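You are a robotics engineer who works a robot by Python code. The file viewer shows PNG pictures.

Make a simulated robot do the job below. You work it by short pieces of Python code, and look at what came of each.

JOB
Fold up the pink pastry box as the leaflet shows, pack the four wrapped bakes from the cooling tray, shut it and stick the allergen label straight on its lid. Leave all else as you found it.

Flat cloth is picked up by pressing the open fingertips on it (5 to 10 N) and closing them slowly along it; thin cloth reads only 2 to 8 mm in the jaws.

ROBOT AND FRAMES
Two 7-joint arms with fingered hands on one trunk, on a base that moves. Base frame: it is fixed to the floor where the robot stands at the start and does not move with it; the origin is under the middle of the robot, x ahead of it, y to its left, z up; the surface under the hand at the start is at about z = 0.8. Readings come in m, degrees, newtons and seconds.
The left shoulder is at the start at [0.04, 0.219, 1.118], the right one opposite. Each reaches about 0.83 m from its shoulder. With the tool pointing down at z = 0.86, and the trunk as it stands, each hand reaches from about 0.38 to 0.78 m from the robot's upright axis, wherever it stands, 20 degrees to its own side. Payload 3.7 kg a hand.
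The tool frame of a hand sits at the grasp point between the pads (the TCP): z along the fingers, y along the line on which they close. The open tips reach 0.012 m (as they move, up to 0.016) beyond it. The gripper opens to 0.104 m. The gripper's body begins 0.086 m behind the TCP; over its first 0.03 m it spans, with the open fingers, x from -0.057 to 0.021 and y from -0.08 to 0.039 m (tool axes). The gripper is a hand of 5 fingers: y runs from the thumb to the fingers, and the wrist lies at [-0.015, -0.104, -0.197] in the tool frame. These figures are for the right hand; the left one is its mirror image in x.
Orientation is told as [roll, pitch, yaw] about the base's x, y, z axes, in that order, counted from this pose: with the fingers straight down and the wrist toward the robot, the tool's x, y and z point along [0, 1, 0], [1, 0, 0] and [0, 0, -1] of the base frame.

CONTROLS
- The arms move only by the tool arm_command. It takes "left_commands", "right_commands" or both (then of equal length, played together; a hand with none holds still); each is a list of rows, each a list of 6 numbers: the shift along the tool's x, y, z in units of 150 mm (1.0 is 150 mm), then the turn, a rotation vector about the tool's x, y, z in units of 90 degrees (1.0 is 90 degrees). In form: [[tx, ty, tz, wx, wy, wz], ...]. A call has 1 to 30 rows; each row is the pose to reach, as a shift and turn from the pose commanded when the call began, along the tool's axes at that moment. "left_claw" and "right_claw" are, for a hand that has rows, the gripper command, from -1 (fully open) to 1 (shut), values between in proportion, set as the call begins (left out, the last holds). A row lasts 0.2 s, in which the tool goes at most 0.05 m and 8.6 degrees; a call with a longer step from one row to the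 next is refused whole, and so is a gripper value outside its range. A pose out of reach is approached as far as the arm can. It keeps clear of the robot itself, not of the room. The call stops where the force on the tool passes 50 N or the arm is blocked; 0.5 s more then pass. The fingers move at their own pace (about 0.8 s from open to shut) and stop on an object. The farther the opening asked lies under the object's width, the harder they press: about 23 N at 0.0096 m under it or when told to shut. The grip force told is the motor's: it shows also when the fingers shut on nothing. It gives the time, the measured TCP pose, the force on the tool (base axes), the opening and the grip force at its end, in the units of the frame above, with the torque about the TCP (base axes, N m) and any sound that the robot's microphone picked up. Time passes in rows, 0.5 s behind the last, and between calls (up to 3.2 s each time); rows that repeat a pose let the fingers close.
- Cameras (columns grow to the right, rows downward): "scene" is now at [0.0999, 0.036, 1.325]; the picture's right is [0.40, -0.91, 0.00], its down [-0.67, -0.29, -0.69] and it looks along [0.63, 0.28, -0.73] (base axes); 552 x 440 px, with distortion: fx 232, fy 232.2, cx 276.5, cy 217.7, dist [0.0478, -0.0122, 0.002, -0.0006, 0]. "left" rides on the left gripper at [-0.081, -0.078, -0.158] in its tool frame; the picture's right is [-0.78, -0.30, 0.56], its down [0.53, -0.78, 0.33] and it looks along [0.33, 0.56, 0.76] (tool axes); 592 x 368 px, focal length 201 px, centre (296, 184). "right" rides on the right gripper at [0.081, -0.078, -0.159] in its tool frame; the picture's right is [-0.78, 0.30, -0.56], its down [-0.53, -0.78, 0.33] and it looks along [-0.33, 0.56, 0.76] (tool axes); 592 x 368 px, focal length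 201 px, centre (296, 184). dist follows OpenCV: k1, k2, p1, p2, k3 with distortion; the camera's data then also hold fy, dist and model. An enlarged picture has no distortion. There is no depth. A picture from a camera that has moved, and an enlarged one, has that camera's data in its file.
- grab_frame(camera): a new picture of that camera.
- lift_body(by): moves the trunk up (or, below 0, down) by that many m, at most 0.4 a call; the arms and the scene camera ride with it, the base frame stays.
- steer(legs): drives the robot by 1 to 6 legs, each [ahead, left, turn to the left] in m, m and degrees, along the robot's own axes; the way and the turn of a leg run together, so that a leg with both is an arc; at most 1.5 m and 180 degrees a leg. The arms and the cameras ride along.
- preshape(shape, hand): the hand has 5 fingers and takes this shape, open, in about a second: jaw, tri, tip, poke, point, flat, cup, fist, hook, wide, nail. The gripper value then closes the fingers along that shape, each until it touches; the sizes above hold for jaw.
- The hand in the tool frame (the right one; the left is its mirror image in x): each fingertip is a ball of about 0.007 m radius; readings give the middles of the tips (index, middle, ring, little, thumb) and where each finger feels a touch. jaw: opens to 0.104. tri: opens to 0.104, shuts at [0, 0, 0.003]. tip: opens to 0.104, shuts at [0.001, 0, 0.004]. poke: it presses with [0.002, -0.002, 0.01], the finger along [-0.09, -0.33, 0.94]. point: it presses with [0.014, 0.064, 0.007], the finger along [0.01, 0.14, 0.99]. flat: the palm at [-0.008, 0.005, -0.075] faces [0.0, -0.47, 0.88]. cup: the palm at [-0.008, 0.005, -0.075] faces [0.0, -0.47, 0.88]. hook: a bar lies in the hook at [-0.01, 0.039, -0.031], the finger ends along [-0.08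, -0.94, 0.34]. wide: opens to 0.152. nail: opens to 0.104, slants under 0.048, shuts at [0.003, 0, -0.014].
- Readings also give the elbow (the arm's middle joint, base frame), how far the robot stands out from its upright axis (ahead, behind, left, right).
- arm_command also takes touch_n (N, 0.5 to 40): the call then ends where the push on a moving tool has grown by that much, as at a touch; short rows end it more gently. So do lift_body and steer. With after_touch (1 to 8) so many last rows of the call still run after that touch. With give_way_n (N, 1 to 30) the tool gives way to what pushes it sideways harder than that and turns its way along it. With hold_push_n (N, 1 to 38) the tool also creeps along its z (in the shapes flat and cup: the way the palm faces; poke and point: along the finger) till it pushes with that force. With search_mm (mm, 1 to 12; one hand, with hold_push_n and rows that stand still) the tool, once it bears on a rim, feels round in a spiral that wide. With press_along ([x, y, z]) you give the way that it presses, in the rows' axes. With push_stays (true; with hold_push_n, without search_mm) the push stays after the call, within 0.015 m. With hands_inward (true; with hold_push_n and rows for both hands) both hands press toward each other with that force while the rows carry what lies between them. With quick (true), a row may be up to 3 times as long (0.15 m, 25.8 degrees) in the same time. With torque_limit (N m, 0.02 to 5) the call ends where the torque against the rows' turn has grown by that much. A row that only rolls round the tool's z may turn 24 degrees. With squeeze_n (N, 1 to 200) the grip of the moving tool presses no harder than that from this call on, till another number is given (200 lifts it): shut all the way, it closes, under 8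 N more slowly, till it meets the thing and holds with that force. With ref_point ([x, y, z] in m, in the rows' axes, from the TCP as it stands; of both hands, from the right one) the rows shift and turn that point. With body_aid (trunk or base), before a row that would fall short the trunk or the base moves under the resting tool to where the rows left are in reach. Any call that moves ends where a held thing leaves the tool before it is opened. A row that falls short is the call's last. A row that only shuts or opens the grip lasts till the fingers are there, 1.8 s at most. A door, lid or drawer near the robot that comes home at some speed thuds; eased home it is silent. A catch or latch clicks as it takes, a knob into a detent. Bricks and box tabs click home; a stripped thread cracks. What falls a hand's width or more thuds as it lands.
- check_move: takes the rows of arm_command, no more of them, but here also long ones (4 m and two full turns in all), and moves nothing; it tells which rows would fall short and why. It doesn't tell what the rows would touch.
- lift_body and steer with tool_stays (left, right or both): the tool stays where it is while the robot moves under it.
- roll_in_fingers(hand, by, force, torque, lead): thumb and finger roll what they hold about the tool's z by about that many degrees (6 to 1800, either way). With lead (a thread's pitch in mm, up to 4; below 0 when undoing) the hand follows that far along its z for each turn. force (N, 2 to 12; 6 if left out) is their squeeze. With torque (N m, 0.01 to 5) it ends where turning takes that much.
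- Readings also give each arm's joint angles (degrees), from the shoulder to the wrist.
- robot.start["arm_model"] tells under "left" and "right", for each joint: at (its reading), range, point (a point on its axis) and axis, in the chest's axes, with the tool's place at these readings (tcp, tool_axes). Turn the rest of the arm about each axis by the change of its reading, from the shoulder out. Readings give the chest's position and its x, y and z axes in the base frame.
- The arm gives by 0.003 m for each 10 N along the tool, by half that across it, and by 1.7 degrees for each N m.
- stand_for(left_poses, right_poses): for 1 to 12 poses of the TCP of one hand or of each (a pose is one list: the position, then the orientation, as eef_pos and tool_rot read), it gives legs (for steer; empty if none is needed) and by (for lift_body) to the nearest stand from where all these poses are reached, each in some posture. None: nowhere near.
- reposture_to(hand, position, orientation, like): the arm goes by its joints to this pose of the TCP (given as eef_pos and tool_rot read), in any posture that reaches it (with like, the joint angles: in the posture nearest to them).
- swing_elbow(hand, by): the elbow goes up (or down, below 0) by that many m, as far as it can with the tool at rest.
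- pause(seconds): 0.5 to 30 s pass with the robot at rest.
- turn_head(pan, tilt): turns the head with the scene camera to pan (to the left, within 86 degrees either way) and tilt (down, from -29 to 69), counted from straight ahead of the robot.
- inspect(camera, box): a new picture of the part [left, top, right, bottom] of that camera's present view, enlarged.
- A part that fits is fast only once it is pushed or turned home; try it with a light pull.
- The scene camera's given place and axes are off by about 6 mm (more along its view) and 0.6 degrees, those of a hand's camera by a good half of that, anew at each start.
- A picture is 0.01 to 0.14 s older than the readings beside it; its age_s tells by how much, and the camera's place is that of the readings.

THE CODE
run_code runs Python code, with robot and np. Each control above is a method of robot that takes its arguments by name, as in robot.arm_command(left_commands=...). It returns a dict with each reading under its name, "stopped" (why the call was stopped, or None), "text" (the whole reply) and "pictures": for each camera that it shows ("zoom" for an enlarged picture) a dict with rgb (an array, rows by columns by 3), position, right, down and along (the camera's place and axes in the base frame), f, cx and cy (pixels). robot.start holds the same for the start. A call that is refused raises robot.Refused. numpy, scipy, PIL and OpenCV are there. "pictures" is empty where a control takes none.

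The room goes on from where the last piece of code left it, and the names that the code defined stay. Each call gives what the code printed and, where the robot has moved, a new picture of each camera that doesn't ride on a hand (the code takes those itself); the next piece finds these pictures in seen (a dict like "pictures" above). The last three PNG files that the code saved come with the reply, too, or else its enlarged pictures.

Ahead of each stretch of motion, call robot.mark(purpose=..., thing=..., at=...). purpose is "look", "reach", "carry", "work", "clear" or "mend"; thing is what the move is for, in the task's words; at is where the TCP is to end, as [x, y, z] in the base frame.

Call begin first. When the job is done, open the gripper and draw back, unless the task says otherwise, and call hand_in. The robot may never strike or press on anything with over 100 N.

Request:
begin()

```text
The code runs in /workdir/runs/start0.
clock: 0.0
left_eef_pos: [0.492, 0.2891, 1.0805]
left_tool_rot: [-0.1, 0.1, 0.0]
left_contact_force: [0.7, 1.1, 0.4]
left_wrist_torque: [0.0, 0.0, 0.01]
left_finger_gap: 0.1036
left_finger_force: 0.0
left_shape: jaw
left_fingertips: [[-0.0064, 0.0578, 0.0023], [0.0111, 0.0589, 0.0043], [0.0285, 0.0607, -0.0002], [0.0429, 0.0573, -0.0188], [-0.0009, -0.0595, 0.0023]]
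left_joint angles: [71.7, 49.3, -30.7, 108.3, 61.1, -109.2, 35.9]
left_elbow: [0.2488, 0.4542, 1.0679]
right_eef_pos: [0.5312, -0.0483, 0.9654]
right_tool_rot: [0.0, 0.0, 0.0]
right_contact_force: [0.3, 1.1, -0.4]
right_wrist_torque: [0.01, -0.01, -0.06]
right_finger_gap: 0.1035
right_finger_force: 0.1
right_shape: jaw
right_fingertips: [[0.0056, 0.0589, 0.0038], [-0.0109, 0.0592, 0.0035], [-0.0282, 0.0583, 0.0], [-0.043, 0.0567, -0.0189], [0.0006, -0.0586, 0.0021]]
right_joint angles: [50.8, -3.6, -26.2, 101.5, 3.2, -115.3, 27.6]
right_elbow: [0.2959, -0.19, 0.9317]
trunk travel left (down, up): [-0.355, 0.116]
robot x, y, heading: [0.0006, 0.0017, 0.1]
stands out: [0.608, 0.37, 0.534, 0.275]
chest position: [0.0025, 0.0017, 1.118]
chest axes: [[1.0, 0.0, -0.0022], [0.0, 1.0, -0.0015], [0.0022, 0.0015, 1.0]]
head pan, tilt: [23.8, 46.6]
at 0 s; pictures: scene
```

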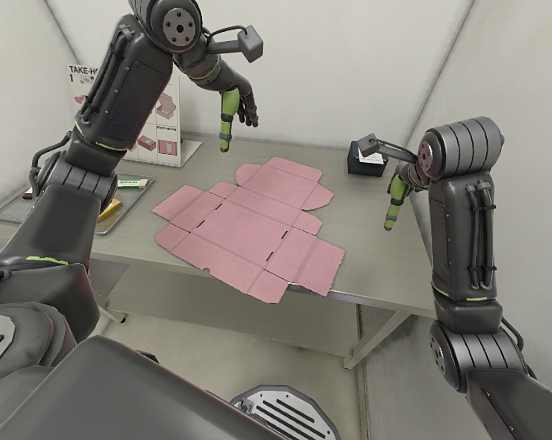

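```python
import numpy as np
from PIL import Image
print(robot.start.keys())
print(robot.start['arm_model'])
def save(p,name,s=1):
    im=Image.fromarray(p['rgb'])
    if s!=1: im=im.resize((int(im.width*s),int(im.height*s)),Image.LANCZOS)
    im.save(name)
for c in ['left','right']:
    r=robot.grab_frame(camera=c)
    p=r['pictures'][c]
    save(p,c+'.png',2)
    print({k:v for k,v in p.items() if k!='rgb'})
r=robot.inspect(camera='scene',box=[140,140,360,320])
p=r['pictures']['zoom'];print({k:v for k,v in p.items() if k!='rgb'},p['rgb'].shape)
save(p,'z.png')
print({k:v for k,v in robot.start['pictures']['scene'].items() if k!='rgb'})
```

```text
dict_keys(['stopped', 'text', 'clock', 'left_eef_pos', 'left_tool_rot', 'left_contact_force', 'left_wrist_torque', 'left_finger_gap', 'left_finger_force', 'left_shape', 'left_fingertips', 'left_joint angles', 'left_elbow', 'right_eef_pos', 'right_tool_rot', 'right_contact_force', 'right_wrist_torque', 'right_finger_gap', 'right_finger_force', 'right_shape', 'right_fingertips', 'right_joint angles', 'right_elbow', 'trunk travel left (down, up)', 'robot x, y, heading', 'stands out', 'chest position', 'chest axes', 'head pan, tilt', 'pictures', 'arm_model'])
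{'left': {'at': [71.67, 49.35, -30.71, 108.27, 61.1, -109.21, 35.89], 'range': [[-66.0, 170.0], [-23.0, 147.0], [-147.0, 147.0], [2.0, 144.0], [-164.0, 164.0], [-115.0, 115.0], [-172.0, 172.0]], 'point': [[0.0376, 0.1489, 0.0009], [0.0376, 0.2174, 0.001], [0.0964, 0.2897, -0.0183], [0.2466, 0.4515, -0.0493], [0.3008, 0.4118, 0.019], [0.3825, 0.3013, 0.1631], [0.4158, 0.3014, 0.1193]], 'axis': [[0.0, -1.0, -0.0015], [0.3124, -0.0014, 0.9499], [-0.6189, -0.759, 0.2024], [0.46, -0.5591, -0.6898], [-0.4105, 0.555, -0.7235], [-0.4669, -0.8095, -0.356], [-0.6045, -0.0016, 0.7966]], 'slides': [False, False, False, False, False, False, False], 'tcp': [0.4876, 0.2867, -0.0338], 'tool_axes': [[-0.0001, 1.0, 0.002], [1.0, 0.0, 0.0034], [0.0034, 0.002, -1.0]]}, 'right': {'at': [50.78, -3.58, -26.16, 101.48, 3.19, -115.35, 27.63], 'range': [[-66.0, 170.0], [-23.0, 147.0], [-147.0, 147.0], [2.0, 144.0], [-164.0, 164.0], [-115.0, 115.0], [-172.0, 172.0]], 'point': [[0.0376, -0.1523, 0.0004], [0.0376, -0.2208, 0.0003], [0.1113, -0.2148, -0.0595], [0.2941, -0.1919, -0.185], [0.3471, -0.1498, -0.1171], [0.4226, -0.0667, 0.0473], [0.4558, -0.0666, 0.0034]], 'axis': [[0.0, -1.0, -0.0015], [-0.6306, 0.0012, -0.7761], [0.7746, 0.0635, -0.6293], [0.3216, -0.8963, 0.3055], [0.3795, 0.4176, 0.8256], [0.3693, -0.8866, 0.2786], [0.6042, 0.0012, -0.7969]], 'slides': [False, False, False, False, False, False, False], 'tcp': [0.5276, -0.0513, -0.1496], 'tool_axes': [[0.0003, 1.0, 0.0018], [1.0, -0.0003, 0.0029], [0.0029, 0.0018, -1.0]]}}
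{'position': array([0.414 , 0.2079, 1.2393]), 'right': array([-0.2961, -0.7764, -0.5564]), 'down': array([-0.7774,  0.5343, -0.3319]), 'along': array([ 0.555 ,  0.3342, -0.7617]), 'f': 200.9, 'cx': 296.0, 'cy': 184.0, 'age_s': 0.044}
{'position': array([0.4528, 0.0317, 1.1243]), 'right': array([ 0.2959, -0.7761,  0.5569]), 'down': array([-0.7781, -0.534 , -0.3309]), 'along': array([ 0.5542, -0.3354, -0.7618]), 'f': 200.9, 'cx': 296.0, 'cy': 184.0, 'age_s': 0.021}
{'position': array([0.0999, 0.036 , 1.325 ]), 'right': array([ 4.038e-01, -9.148e-01,  5.000e-04]), 'down': array([-0.6658, -0.2943, -0.6856]), 'along': array([ 0.6274,  0.2765, -0.728 ]), 'f': 576.1, 'cx': 339.6, 'cy': 192.0, 'age_s': 0.044} (443, 552, 3)
{'position': array([0.0999, 0.036 , 1.325 ]), 'right': array([ 4.038e-01, -9.148e-01,  5.000e-04]), 'down': array([-0.6658, -0.2943, -0.6856]), 'along': array([ 0.6274,  0.2765, -0.728 ]), 'f': 232.0, 'cx': 276.5, 'cy': 217.7, 'fy': 232.2, 'dist': array([ 0.0478, -0.0122,  0.002 , -0.0006,  0.    ]), 'model': 'radial', 'age_s': 0.044}
at 0 s; pictures: left.png, right.png, z.png
```

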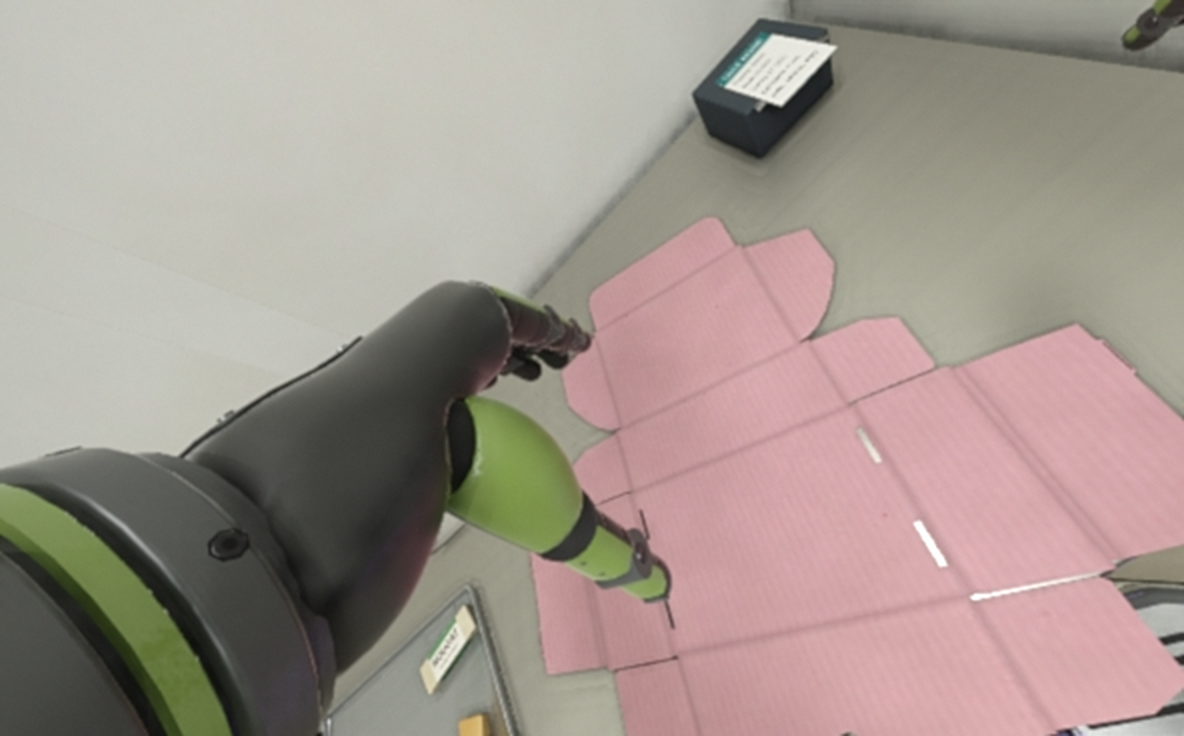

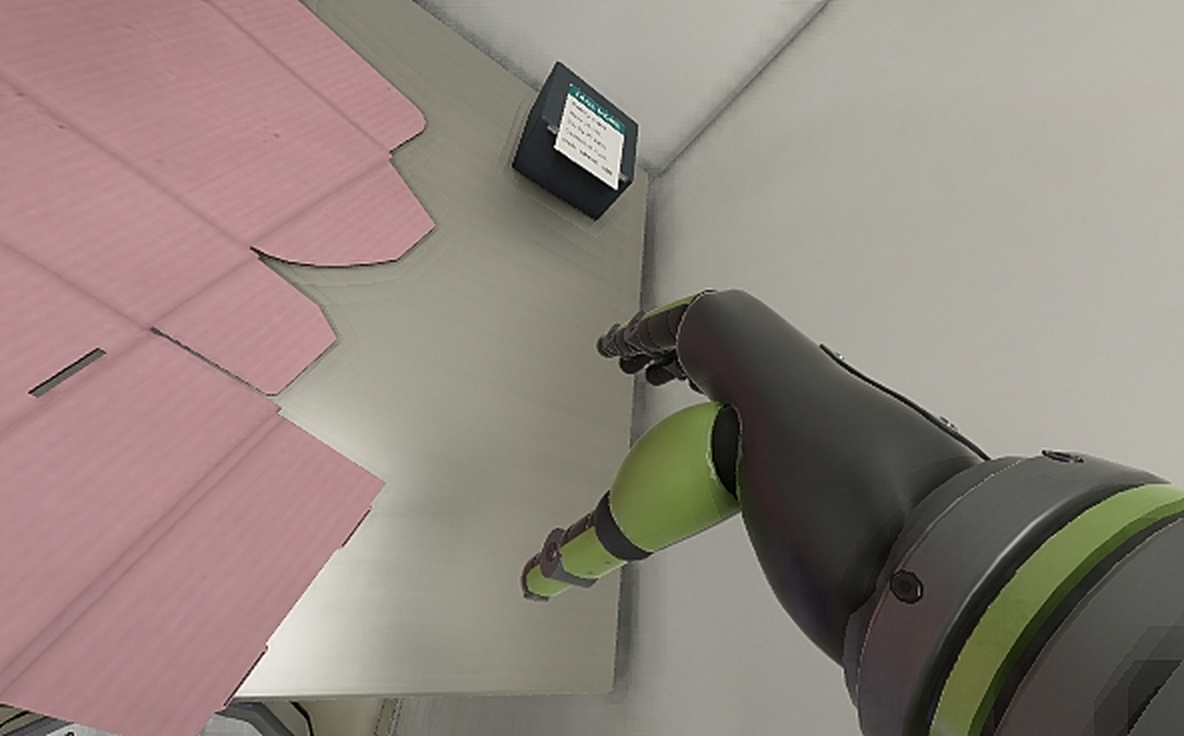

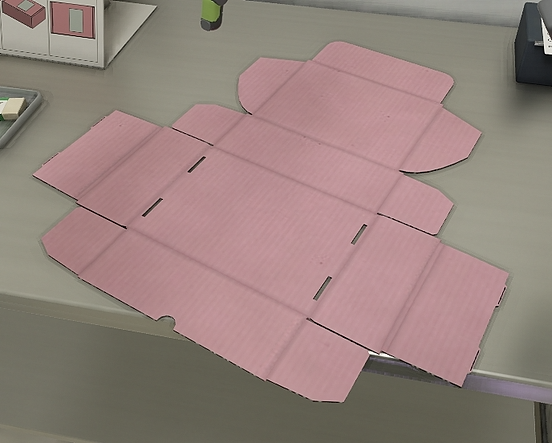

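```python
r=robot.inspect(camera='scene',box=[60,55,200,175]); save(r['pictures']['zoom'],'a.png',2)
r=robot.inspect(camera='scene',box=[0,150,170,250]); save(r['pictures']['zoom'],'b.png',2)
r=robot.inspect(camera='right',box=[245,20,335,120]); save(r['pictures']['zoom'],'c.png',2)
```

```text
at 0 s; pictures: a.png, b.png, c.png
```

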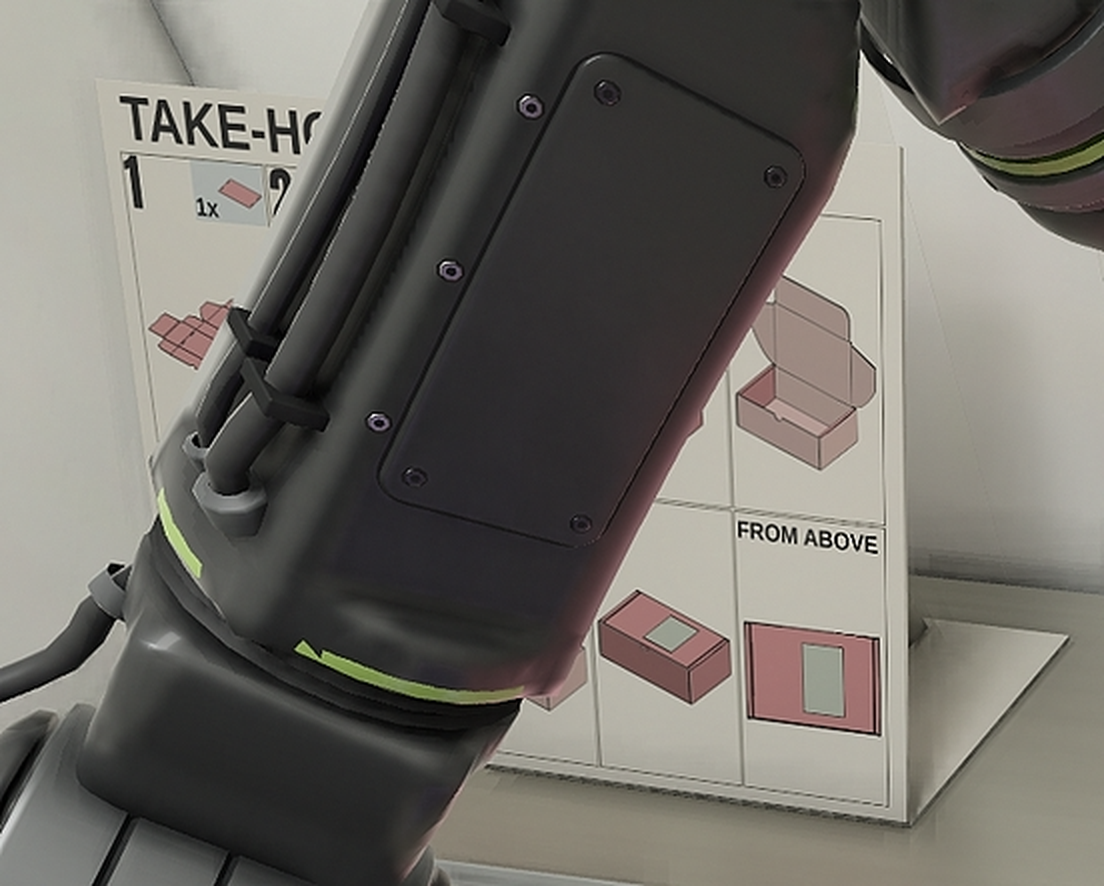

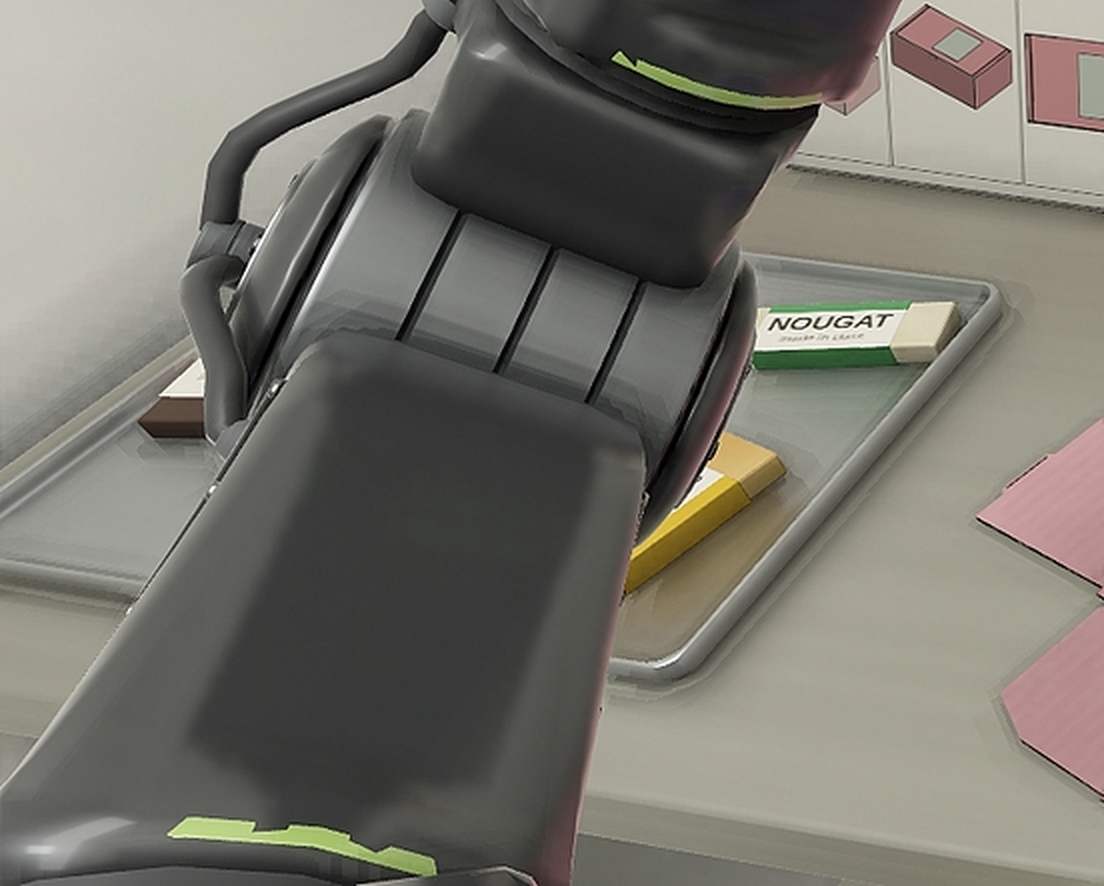

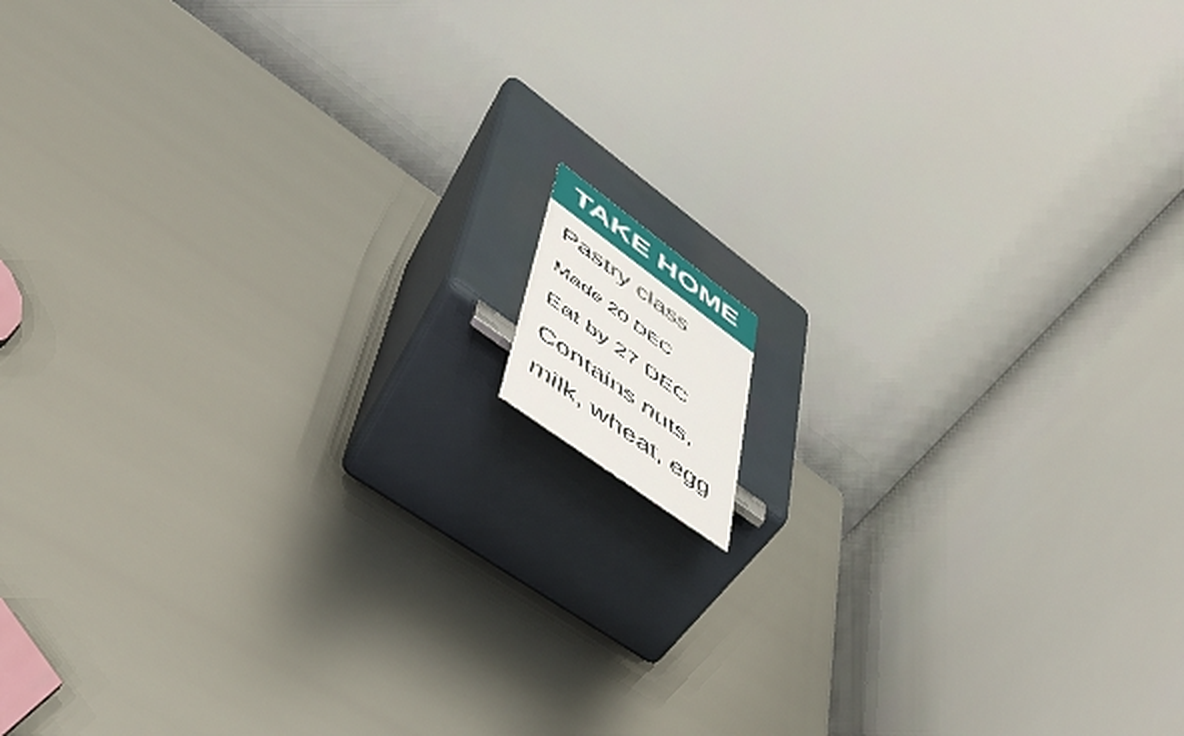

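```python
import cv2
from scipy.spatial.transform import Rotation as Rot
np.set_printoptions(precision=4,suppress=True,linewidth=160)
R0=np.array([[0,1,0],[1,0,0],[0,0,-1.]]).T
def rpy2R(r): return Rot.from_euler('xyz',r,degrees=True).as_matrix()@R0
def R2rpy(R): return Rot.from_matrix(R@R0.T).as_euler('xyz',degrees=True)
def ray(p,u,v):
    if 'dist' in p:
        K=np.array([[p['f'],0,p['cx']],[0,p['fy'],p['cy']],[0,0,1]])
        x,y=cv2.undistortPoints(np.array([[[u,v]]],float),K,np.array(p['dist']))[0,0]
    else:
        x=(u-p['cx'])/p['f'];y=(v-p['cy'])/p.get('fy',p['f'])
    d=p['along']+x*p['right']+y*p['down']
    return np.array(p['position']),d/np.linalg.norm(d)
def onz(p,u,v,z):
    o,d=ray(p,u,v); return o+d*(z-o[2])/d[2]
def proj(p,X):
    X=np.atleast_2d(X)-p['position']
    c=np.stack([X@p['right'],X@p['down'],X@p['along']],1)
    if 'dist' in p:
        K=np.array([[p['f'],0,p['cx']],[0,p['fy'],p['cy']],[0,0,1]])
        return cv2.projectPoints(c,np.zeros(3),np.zeros(3),K,np.array(p['dist']))[0][:,0]
    return np.stack([p['cx']+p['f']*c[:,0]/c[:,2],p['cy']+p.get('fy',p['f'])*c[:,1]/c[:,2]],1)
def tri(*obs):
    A=np.zeros((3,3));b=np.zeros(3);rs=[]
    for p,u,v in obs:
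        o,d=ray(p,u,v);M=np.eye(3)-np.outer(d,d);A+=M;b+=M@o;rs.append((o,M))
    X=np.linalg.solve(A,b)
    return X,[round(float(np.linalg.norm(M@(X-o))),4) for o,M in rs]
def zoom(c,box):
    return robot.inspect(camera=c,box=[int(b) for b in box])['pictures']['zoom']
def grab(c): return robot.grab_frame(camera=c)['pictures'][c]
def ortho(ps,z,x0,x1,y0,y1,res=0.0005):
    xs=np.arange(x1,x0,-res);ys=np.arange(y1,y0,-res)
    X,Y=np.meshgrid(xs,ys,indexing='ij')
    P=np.stack([X.ravel(),Y.ravel(),np.full(X.size,z)],1)
    out=np.zeros(X.shape+(3,),np.uint8)
    for p in ps:
        uv=proj(p,P).reshape(X.shape+(2,)).astype(np.float32)
        h,w=p['rgb'].shape[:2]
        m=(uv[...,0]>=1)&(uv[...,0]<w-2)&(uv[...,1]>=1)&(uv[...,1]<h-2)&(((P-p['position'])@p['along']).reshape(X.shape)>0)
        im=cv2.remap(p['rgb'],uv[...,0],uv[...,1],cv2.INTER_CUBIC)
        out[m]=im[m]
    return out
def tiles(c,x0,y0,x1,y1,w,h):
    ps=[]
    for u in np.arange(x0,x1-1,w*0.9):
        for v in np.arange(y0,y1-1,h*0.9):
            W,H=(552,440) if c=='scene' else (592,368)
            uu=min(u,W-w);vv=min(v,H-h)
            ps.append(zoom(c,[uu,vv,uu+w,vv+h]))
    return ps
S0=tiles('scene',140,130,400,320,92,74)
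L0=tiles('left',250,0,592,368,148,92)
Rr0=tiles('right',0,0,340,368,148,92)
sc0=grab('scene');l0=grab('left');r0=grab('right')
# triangulate
zs=zoom('scene',[140,140,360,320])
print(tri((zs,509,273),(l0,1077/2,323/2),(r0,385/2,484/2)))
print(tri((zs,482,131),(l0,807/2,229/2),(r0,436/2,228/2)))
print(tri((zs,378,213),(l0,850/2,404/2),(r0,151/2,328/2)))
print(tri((zs,400,171),(l0,808/2,339/2),(r0,251/2,248/2)))
```

```text
(array([0.4987, 0.0113, 0.823 ]), [0.0042, 0.0009, 0.0033])
(array([0.7039, 0.0914, 0.8254]), [0.007, 0.0014, 0.0076])
(array([0.5228, 0.1671, 0.8179]), [0.0066, 0.002, 0.0048])
(array([0.593 , 0.1633, 0.8264]), [0.0084, 0.0039, 0.0047])
at 0 s; pictures: 048_zoom.png, 049_zoom.png, 053_zoom.png
```

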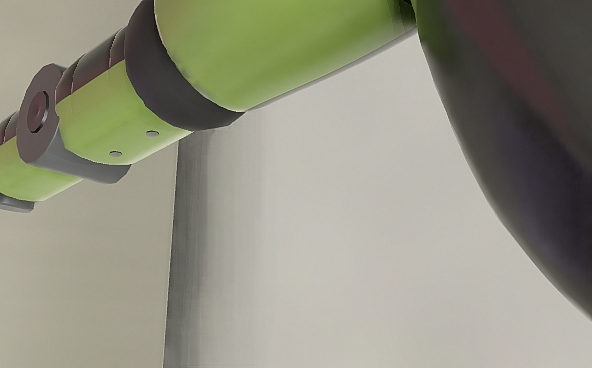

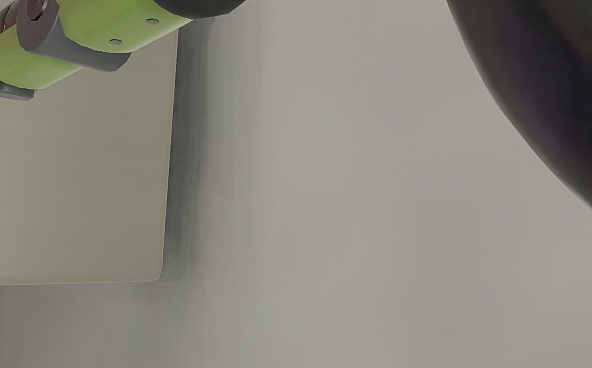

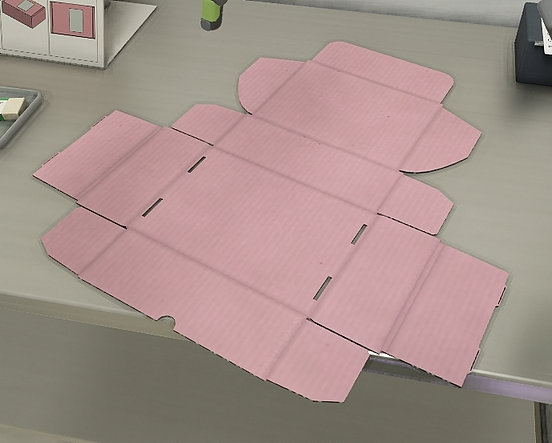

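```python
print(tri((l0,1077/2,323/2),(r0,385/2,484/2)))
print(tri((l0,807/2,229/2),(r0,436/2,228/2)))
print(tri((l0,850/2,404/2),(r0,151/2,328/2)))
print(tri((l0,808/2,339/2),(r0,251/2,248/2)))
def grid(im,x0,x1,y0,y1,res,step=0.05):
    im=im.copy()
    for x in np.arange(np.ceil(x0/step)*step,x1,step):
        r=int(round((x1-x)/res)); cv2.line(im,(0,r),(im.shape[1],r),(0,0,255),1); cv2.putText(im,'%.2f'%x,(2,r-2),0,0.45,(0,0,200),1)
    for y in np.arange(np.ceil(y0/step)*step,y1,step):
        c=int(round((y1-y)/res)); cv2.line(im,(c,0),(c,im.shape[0]),(0,0,255),1); cv2.putText(im,'%.2f'%y,(c+2,12),0,0.45,(0,0,200),1)
    return im
B=(0.28,0.82,-0.05,0.58)
for n,ps in [('a',[sc0]+S0),('b',[l0]+L0),('c',[r0]+Rr0)]:
    Image.fromarray(grid(ortho(ps,0.818,*B),*B,0.0005)).save(n+'.png')
```

```text
(array([0.5002, 0.0076, 0.8174]), [0.0001, 0.0001])
(array([0.7154, 0.0872, 0.8083]), [0.0019, 0.0019])
(array([0.5242, 0.1645, 0.8116]), [0.0002, 0.0002])
(array([0.5945, 0.1592, 0.8244]), [0.0003, 0.0003])
at 0 s; pictures: a.png, b.png, c.png
```

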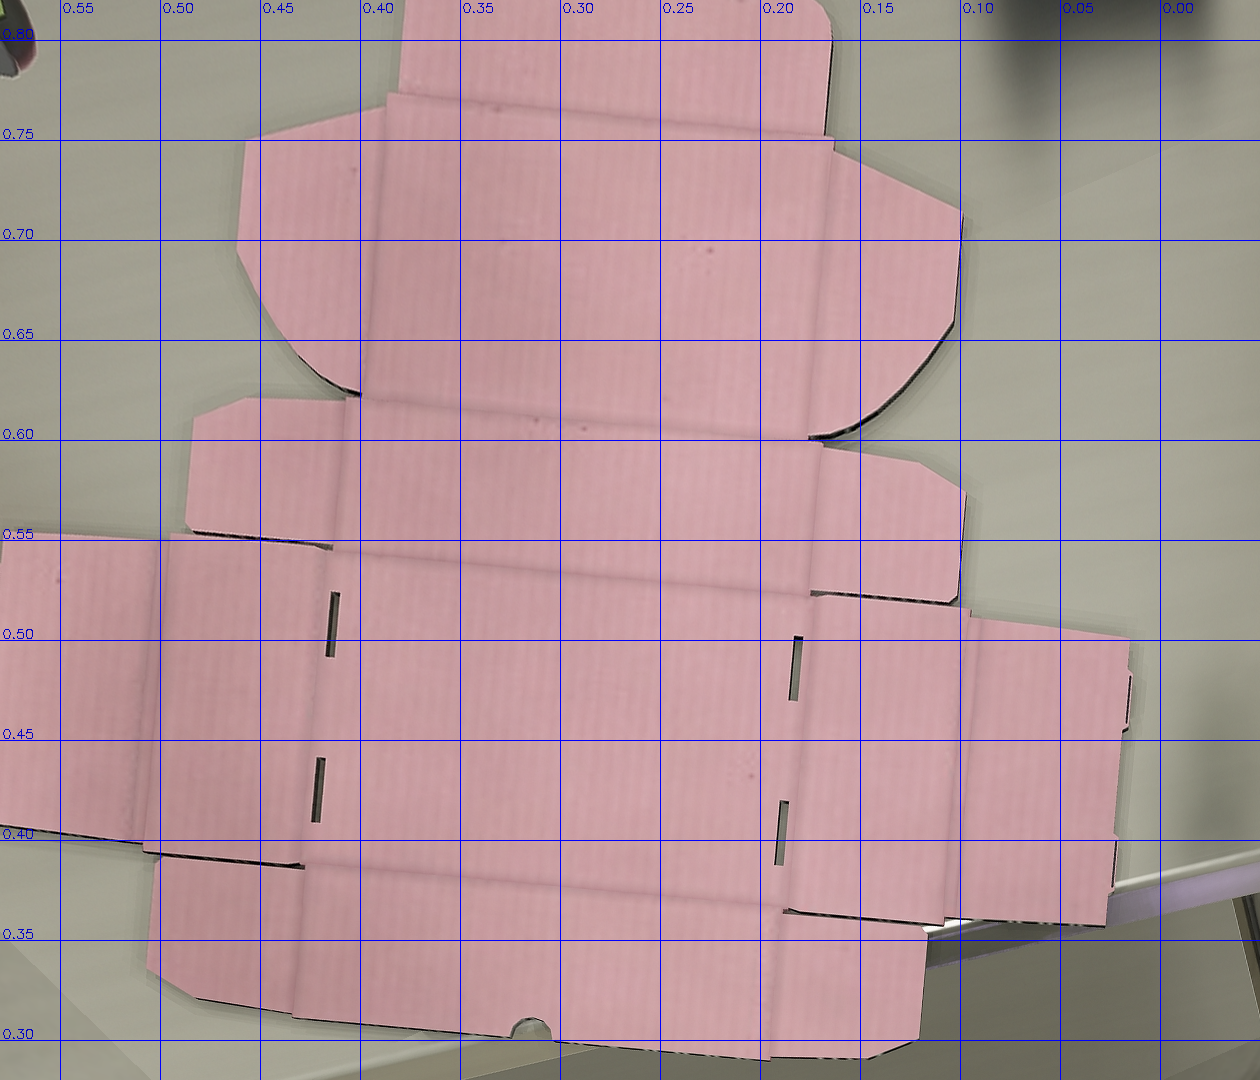

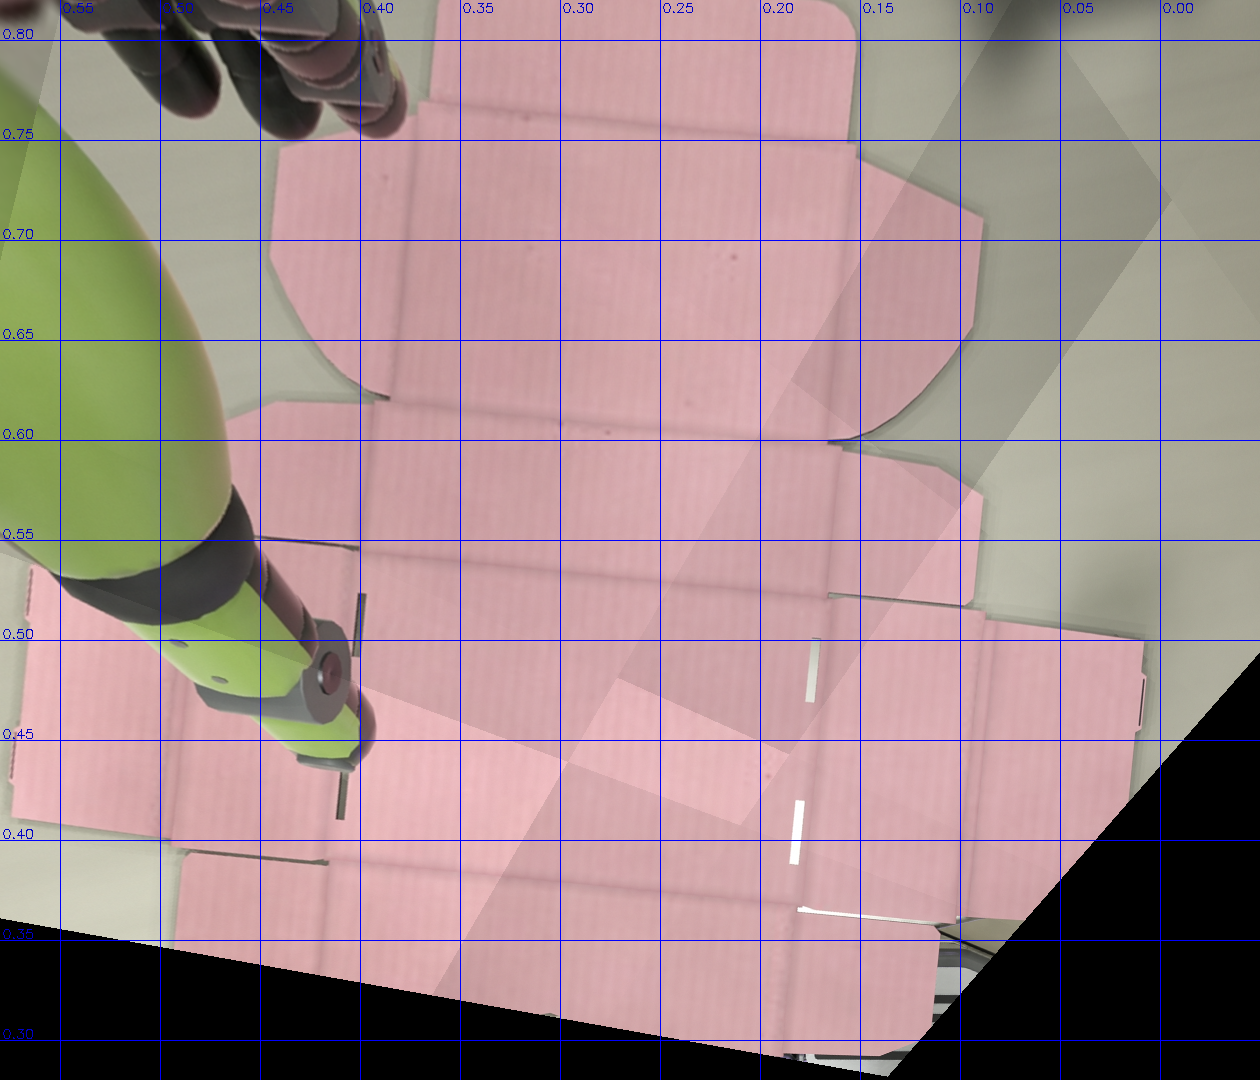

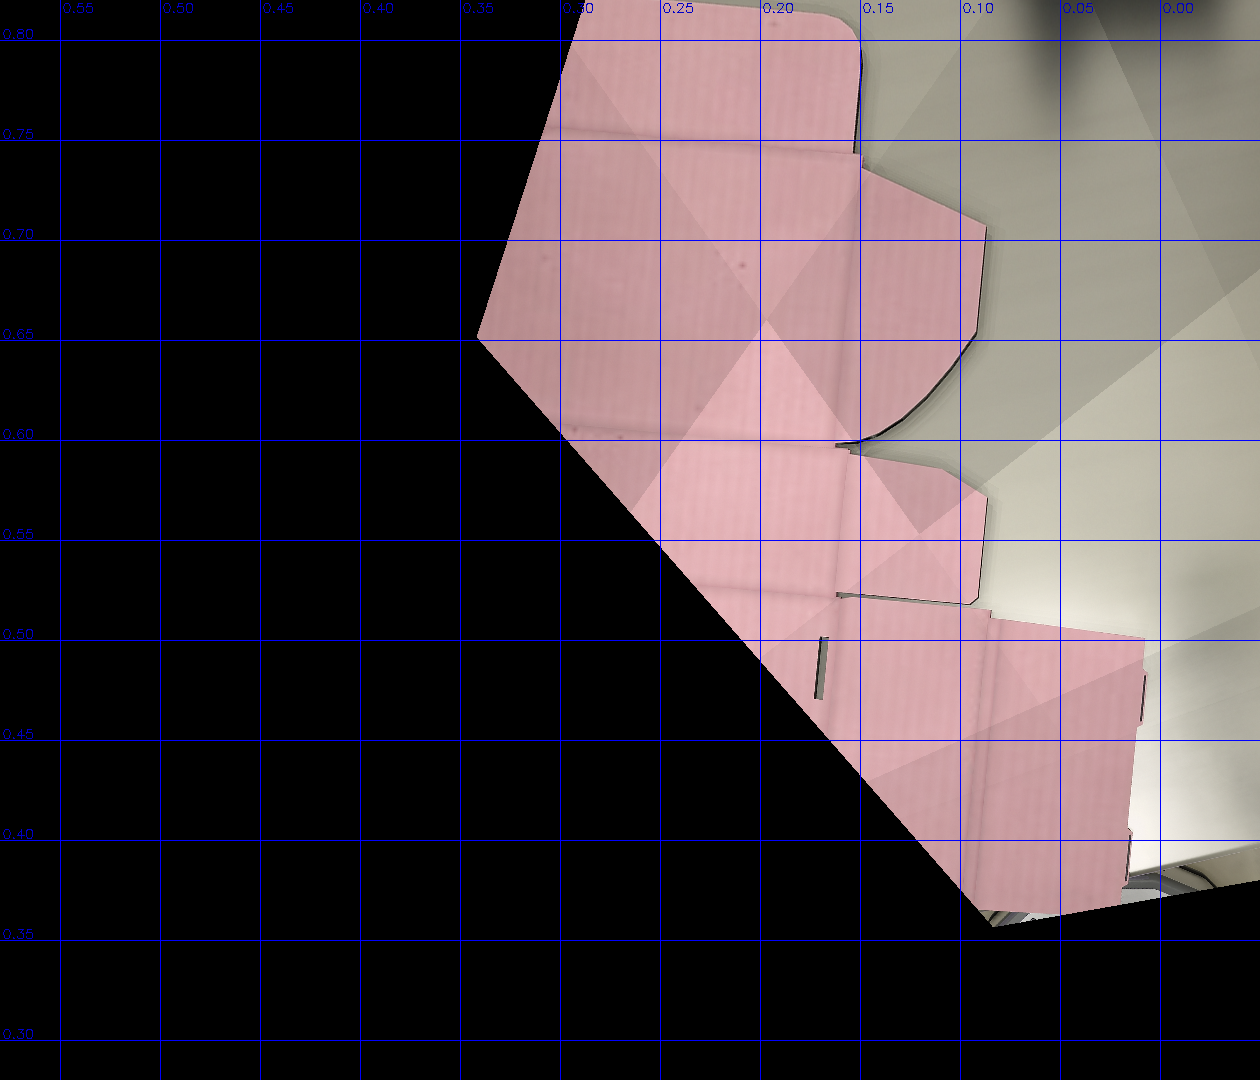

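```python
for uv in [(174.8,166.4),(155,176),(104,235),(0,220),(433,316),(397,175),(0,246),(347,365),(122,320)]:
    print(uv,onz(sc0,*uv,0.815),onz(sc0,*uv,0))
robot.mark(purpose='look',thing='floor beside the table',at=[0.492,0.289,1.08])
r=robot.turn_head(pan=65,tilt=55)
print(r['text'])
save(grab('scene'),'a.png',2)
```

```text
(174.8, 166.4) [0.6277 0.6871 0.815 ] [1.4712 1.7275 0.    ]
(155, 176) [0.5517 0.7102 0.815 ] [1.2737 1.7877 0.    ]
(104, 235) [0.2877 0.6393 0.815 ] [0.5878 1.6035 0.    ]
(0, 220) [0.2123 0.9533 0.815 ] [0.3919 2.4192 0.    ]
(433, 316) [ 0.4125 -0.1897  0.815 ] [ 0.9121 -0.5503  0.    ]
(397, 175) [ 0.909  -0.0821  0.815 ] [ 2.2019 -0.2709  0.    ]
(0, 246) [0.1571 0.8494 0.815 ] [0.2485 2.1492 0.    ]
(347, 365) [ 0.2481 -0.0428  0.815 ] [ 0.4849 -0.1688  0.    ]
(122, 320) [0.1402 0.4072 0.815 ] [0.2047 1.0003 0.    ]
clock: 1.5
left_eef_pos: [0.4921, 0.2893, 1.0808]
left_tool_rot: [-0.1, 0.1, 0.0]
left_contact_force: [-0.1, 0.0, 0.3]
left_wrist_torque: [0.0, 0.0, -0.03]
left_finger_gap: 0.1036
left_finger_force: 0.0
left_shape: jaw
left_fingertips: [[-0.0064, 0.0578, 0.0023], [0.0111, 0.0589, 0.0043], [0.0285, 0.0607, -0.0002], [0.0429, 0.0573, -0.0188], [-0.0009, -0.0595, 0.0023]]
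left_joint angles: [71.7, 49.3, -30.7, 108.1, 61.2, -109.2, 35.8]
left_elbow: [0.2488, 0.4542, 1.0679]
right_eef_pos: [0.531, -0.0487, 0.9651]
right_tool_rot: [0.0, 0.0, 0.0]
right_contact_force: [1.1, 1.1, -0.4]
right_wrist_torque: [-0.02, 0.0, -0.02]
right_finger_gap: 0.1035
right_finger_force: 0.2
right_shape: jaw
right_fingertips: [[0.0056, 0.0589, 0.0038], [-0.0109, 0.0592, 0.0035], [-0.0282, 0.0583, 0.0], [-0.043, 0.0567, -0.0189], [0.0006, -0.0586, 0.0021]]
right_joint angles: [50.8, -3.5, -26.2, 101.5, 3.2, -115.4, 27.6]
right_elbow: [0.2959, -0.19, 0.9317]
trunk travel left (down, up): [-0.355, 0.116]
robot x, y, heading: [0.0006, 0.0017, 0.1]
stands out: [0.608, 0.37, 0.534, 0.275]
chest position: [0.0024, 0.0017, 1.118]
chest axes: [[1.0, 0.0, -0.0022], [0.0, 1.0, -0.0015], [0.0022, 0.0015, 1.0]]
head pan, tilt: [65.0, 55.0]
at 1 s; pictures: scene, a.png
```

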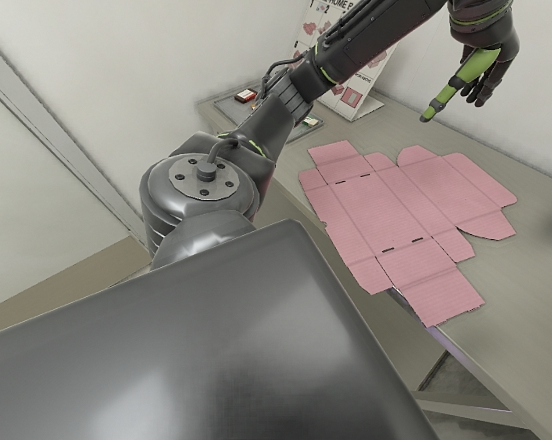

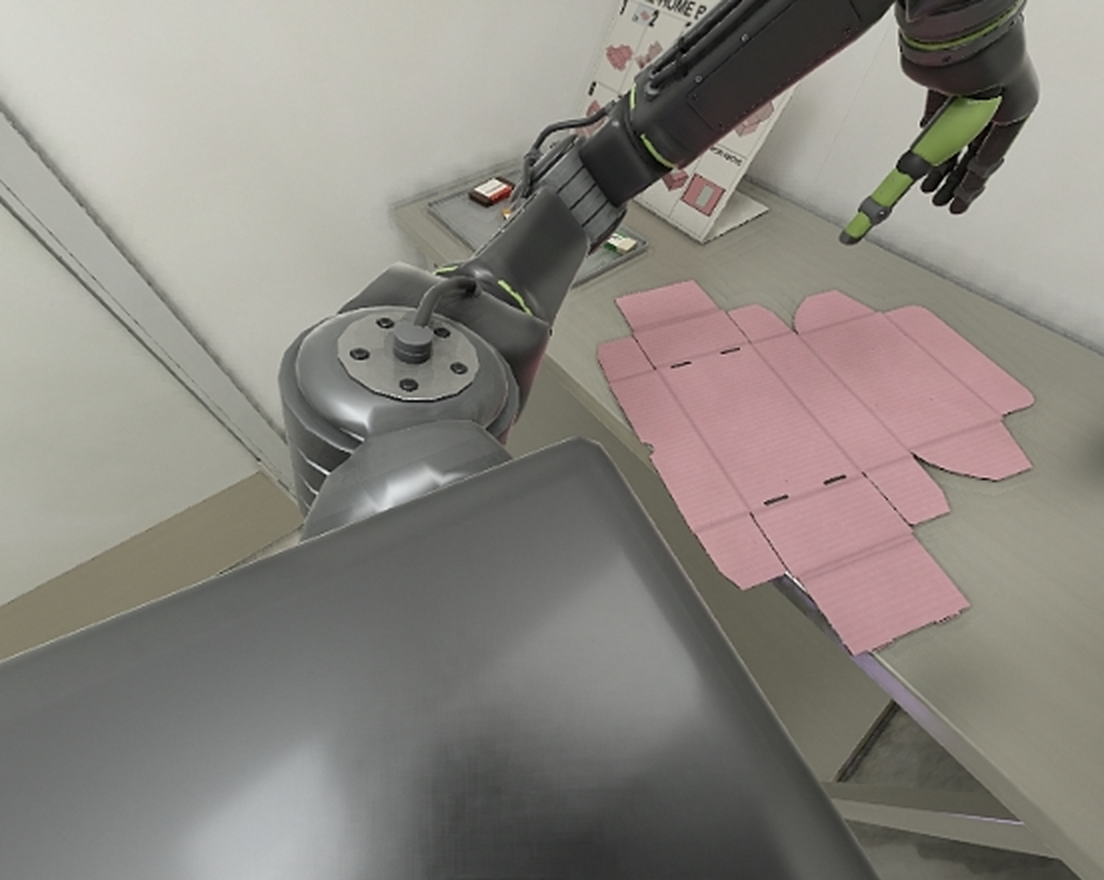

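```python
robot.mark(purpose='reach',thing='pink pastry box',at=[0.45,0.585,1.08])
r=robot.steer(legs=[[-0.08,0.335,-5]])
print(r['text'])
r=robot.turn_head(pan=20,tilt=42)
sc1=grab('scene');save(sc1,'a.png',2)
print({k:v for k,v in sc1.items() if k!='rgb'})
```

```text
clock: 4.0
left_eef_pos: [0.4486, 0.5778, 1.0807]
left_tool_rot: [0.1, 0.1, -5.4]
left_contact_force: [0.1, 0.1, -0.1]
left_wrist_torque: [0.03, 0.04, -0.03]
left_finger_gap: 0.1036
left_finger_force: 0.0
left_shape: jaw
left_fingertips: [[-0.0064, 0.0578, 0.0023], [0.0111, 0.0589, 0.0043], [0.0285, 0.0607, -0.0002], [0.0429, 0.0573, -0.0188], [-0.0009, -0.0595, 0.0023]]
left_joint angles: [71.8, 49.1, -30.8, 108.2, 61.1, -109.3, 36.0]
left_elbow: [0.221, 0.7628, 1.0694]
right_eef_pos: [0.4571, 0.2378, 0.9639]
right_tool_rot: [0.0, 0.1, -5.5]
right_contact_force: [-0.1, -1.0, -0.3]
right_wrist_torque: [0.03, 0.02, -0.06]
right_finger_gap: 0.1035
right_finger_force: 0.1
right_shape: jaw
right_fingertips: [[0.0056, 0.0589, 0.0038], [-0.0109, 0.0592, 0.0035], [-0.0282, 0.0583, 0.0], [-0.043, 0.0567, -0.0189], [0.0006, -0.0586, 0.0021]]
right_joint angles: [50.8, -3.4, -26.0, 101.4, 3.3, -115.3, 27.5]
right_elbow: [0.208, 0.1183, 0.9307]
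trunk travel left (down, up): [-0.355, 0.116]
robot x, y, heading: [-0.0682, 0.3358, -5.5]
stands out: [0.609, 0.37, 0.532, 0.276]
chest position: [-0.0652, 0.3374, 1.1177]
chest axes: [[0.9957, -0.0929, -0.0026], [0.0929, 0.9957, 0.0001], [0.0025, -0.0003, 1.0]]
head pan, tilt: [65.0, 55.0]
{'position': array([0.04  , 0.3602, 1.3319]), 'right': array([ 0.2544, -0.9671,  0.0007]), 'down': array([-0.6484, -0.1711, -0.7418]), 'along': array([ 0.7175,  0.1883, -0.6706]), 'f': 232.0, 'cx': 276.5, 'cy': 217.7, 'fy': 232.2, 'dist': array([ 0.0478, -0.0122,  0.002 , -0.0006,  0.    ]), 'model': 'radial', 'age_s': 0.014}
at 6 s; pictures: scene, a.png
```

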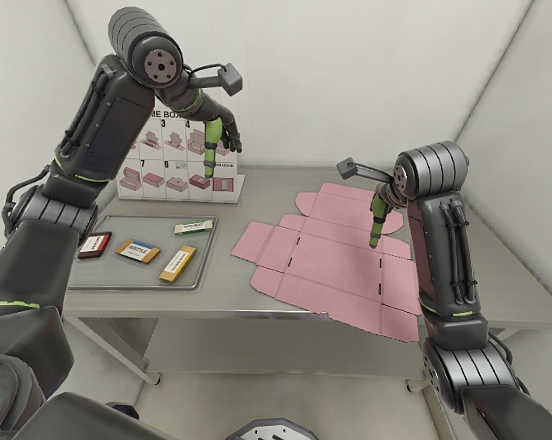

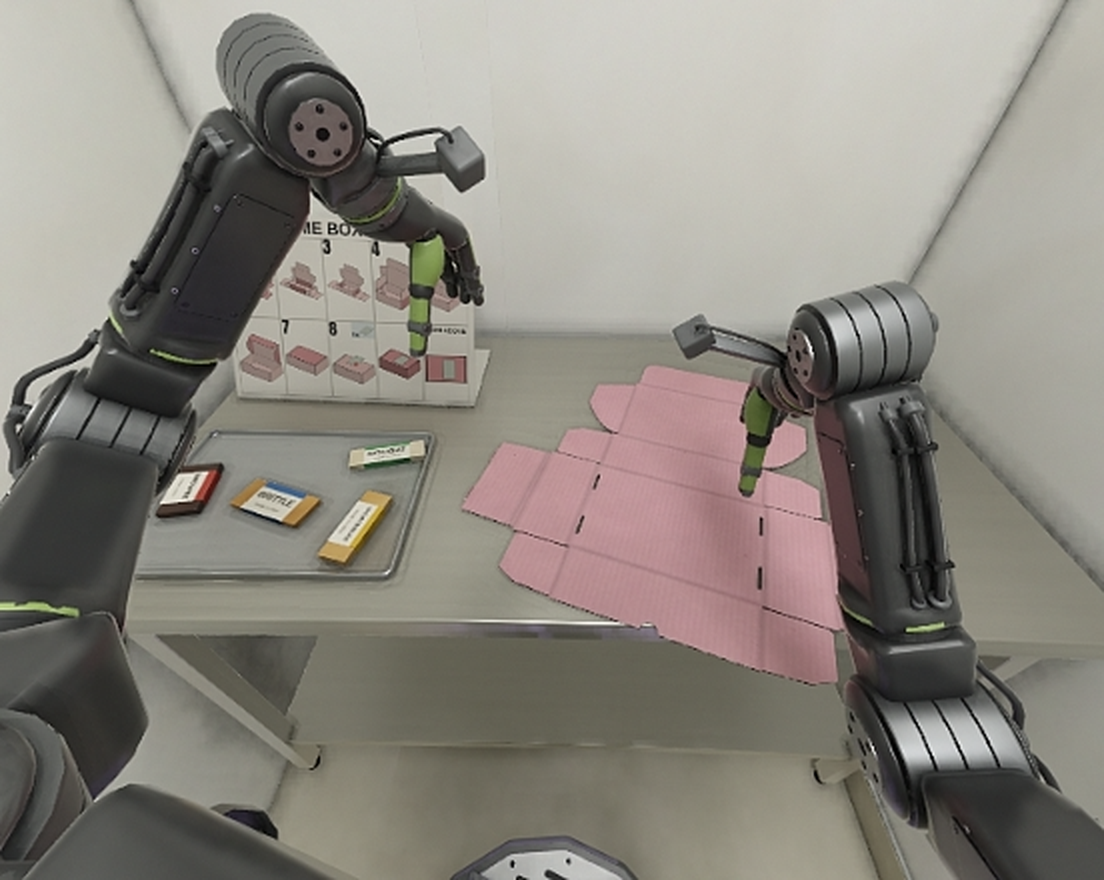

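```python
save(zoom('scene',[112,105,182,161]),'a.png',2)
save(zoom('scene',[170,105,240,161]),'b.png',2)
save(zoom('scene',[112,148,192,204]),'c.png',2)
```

```text
at 6 s; pictures: a.png, b.png, c.png
```

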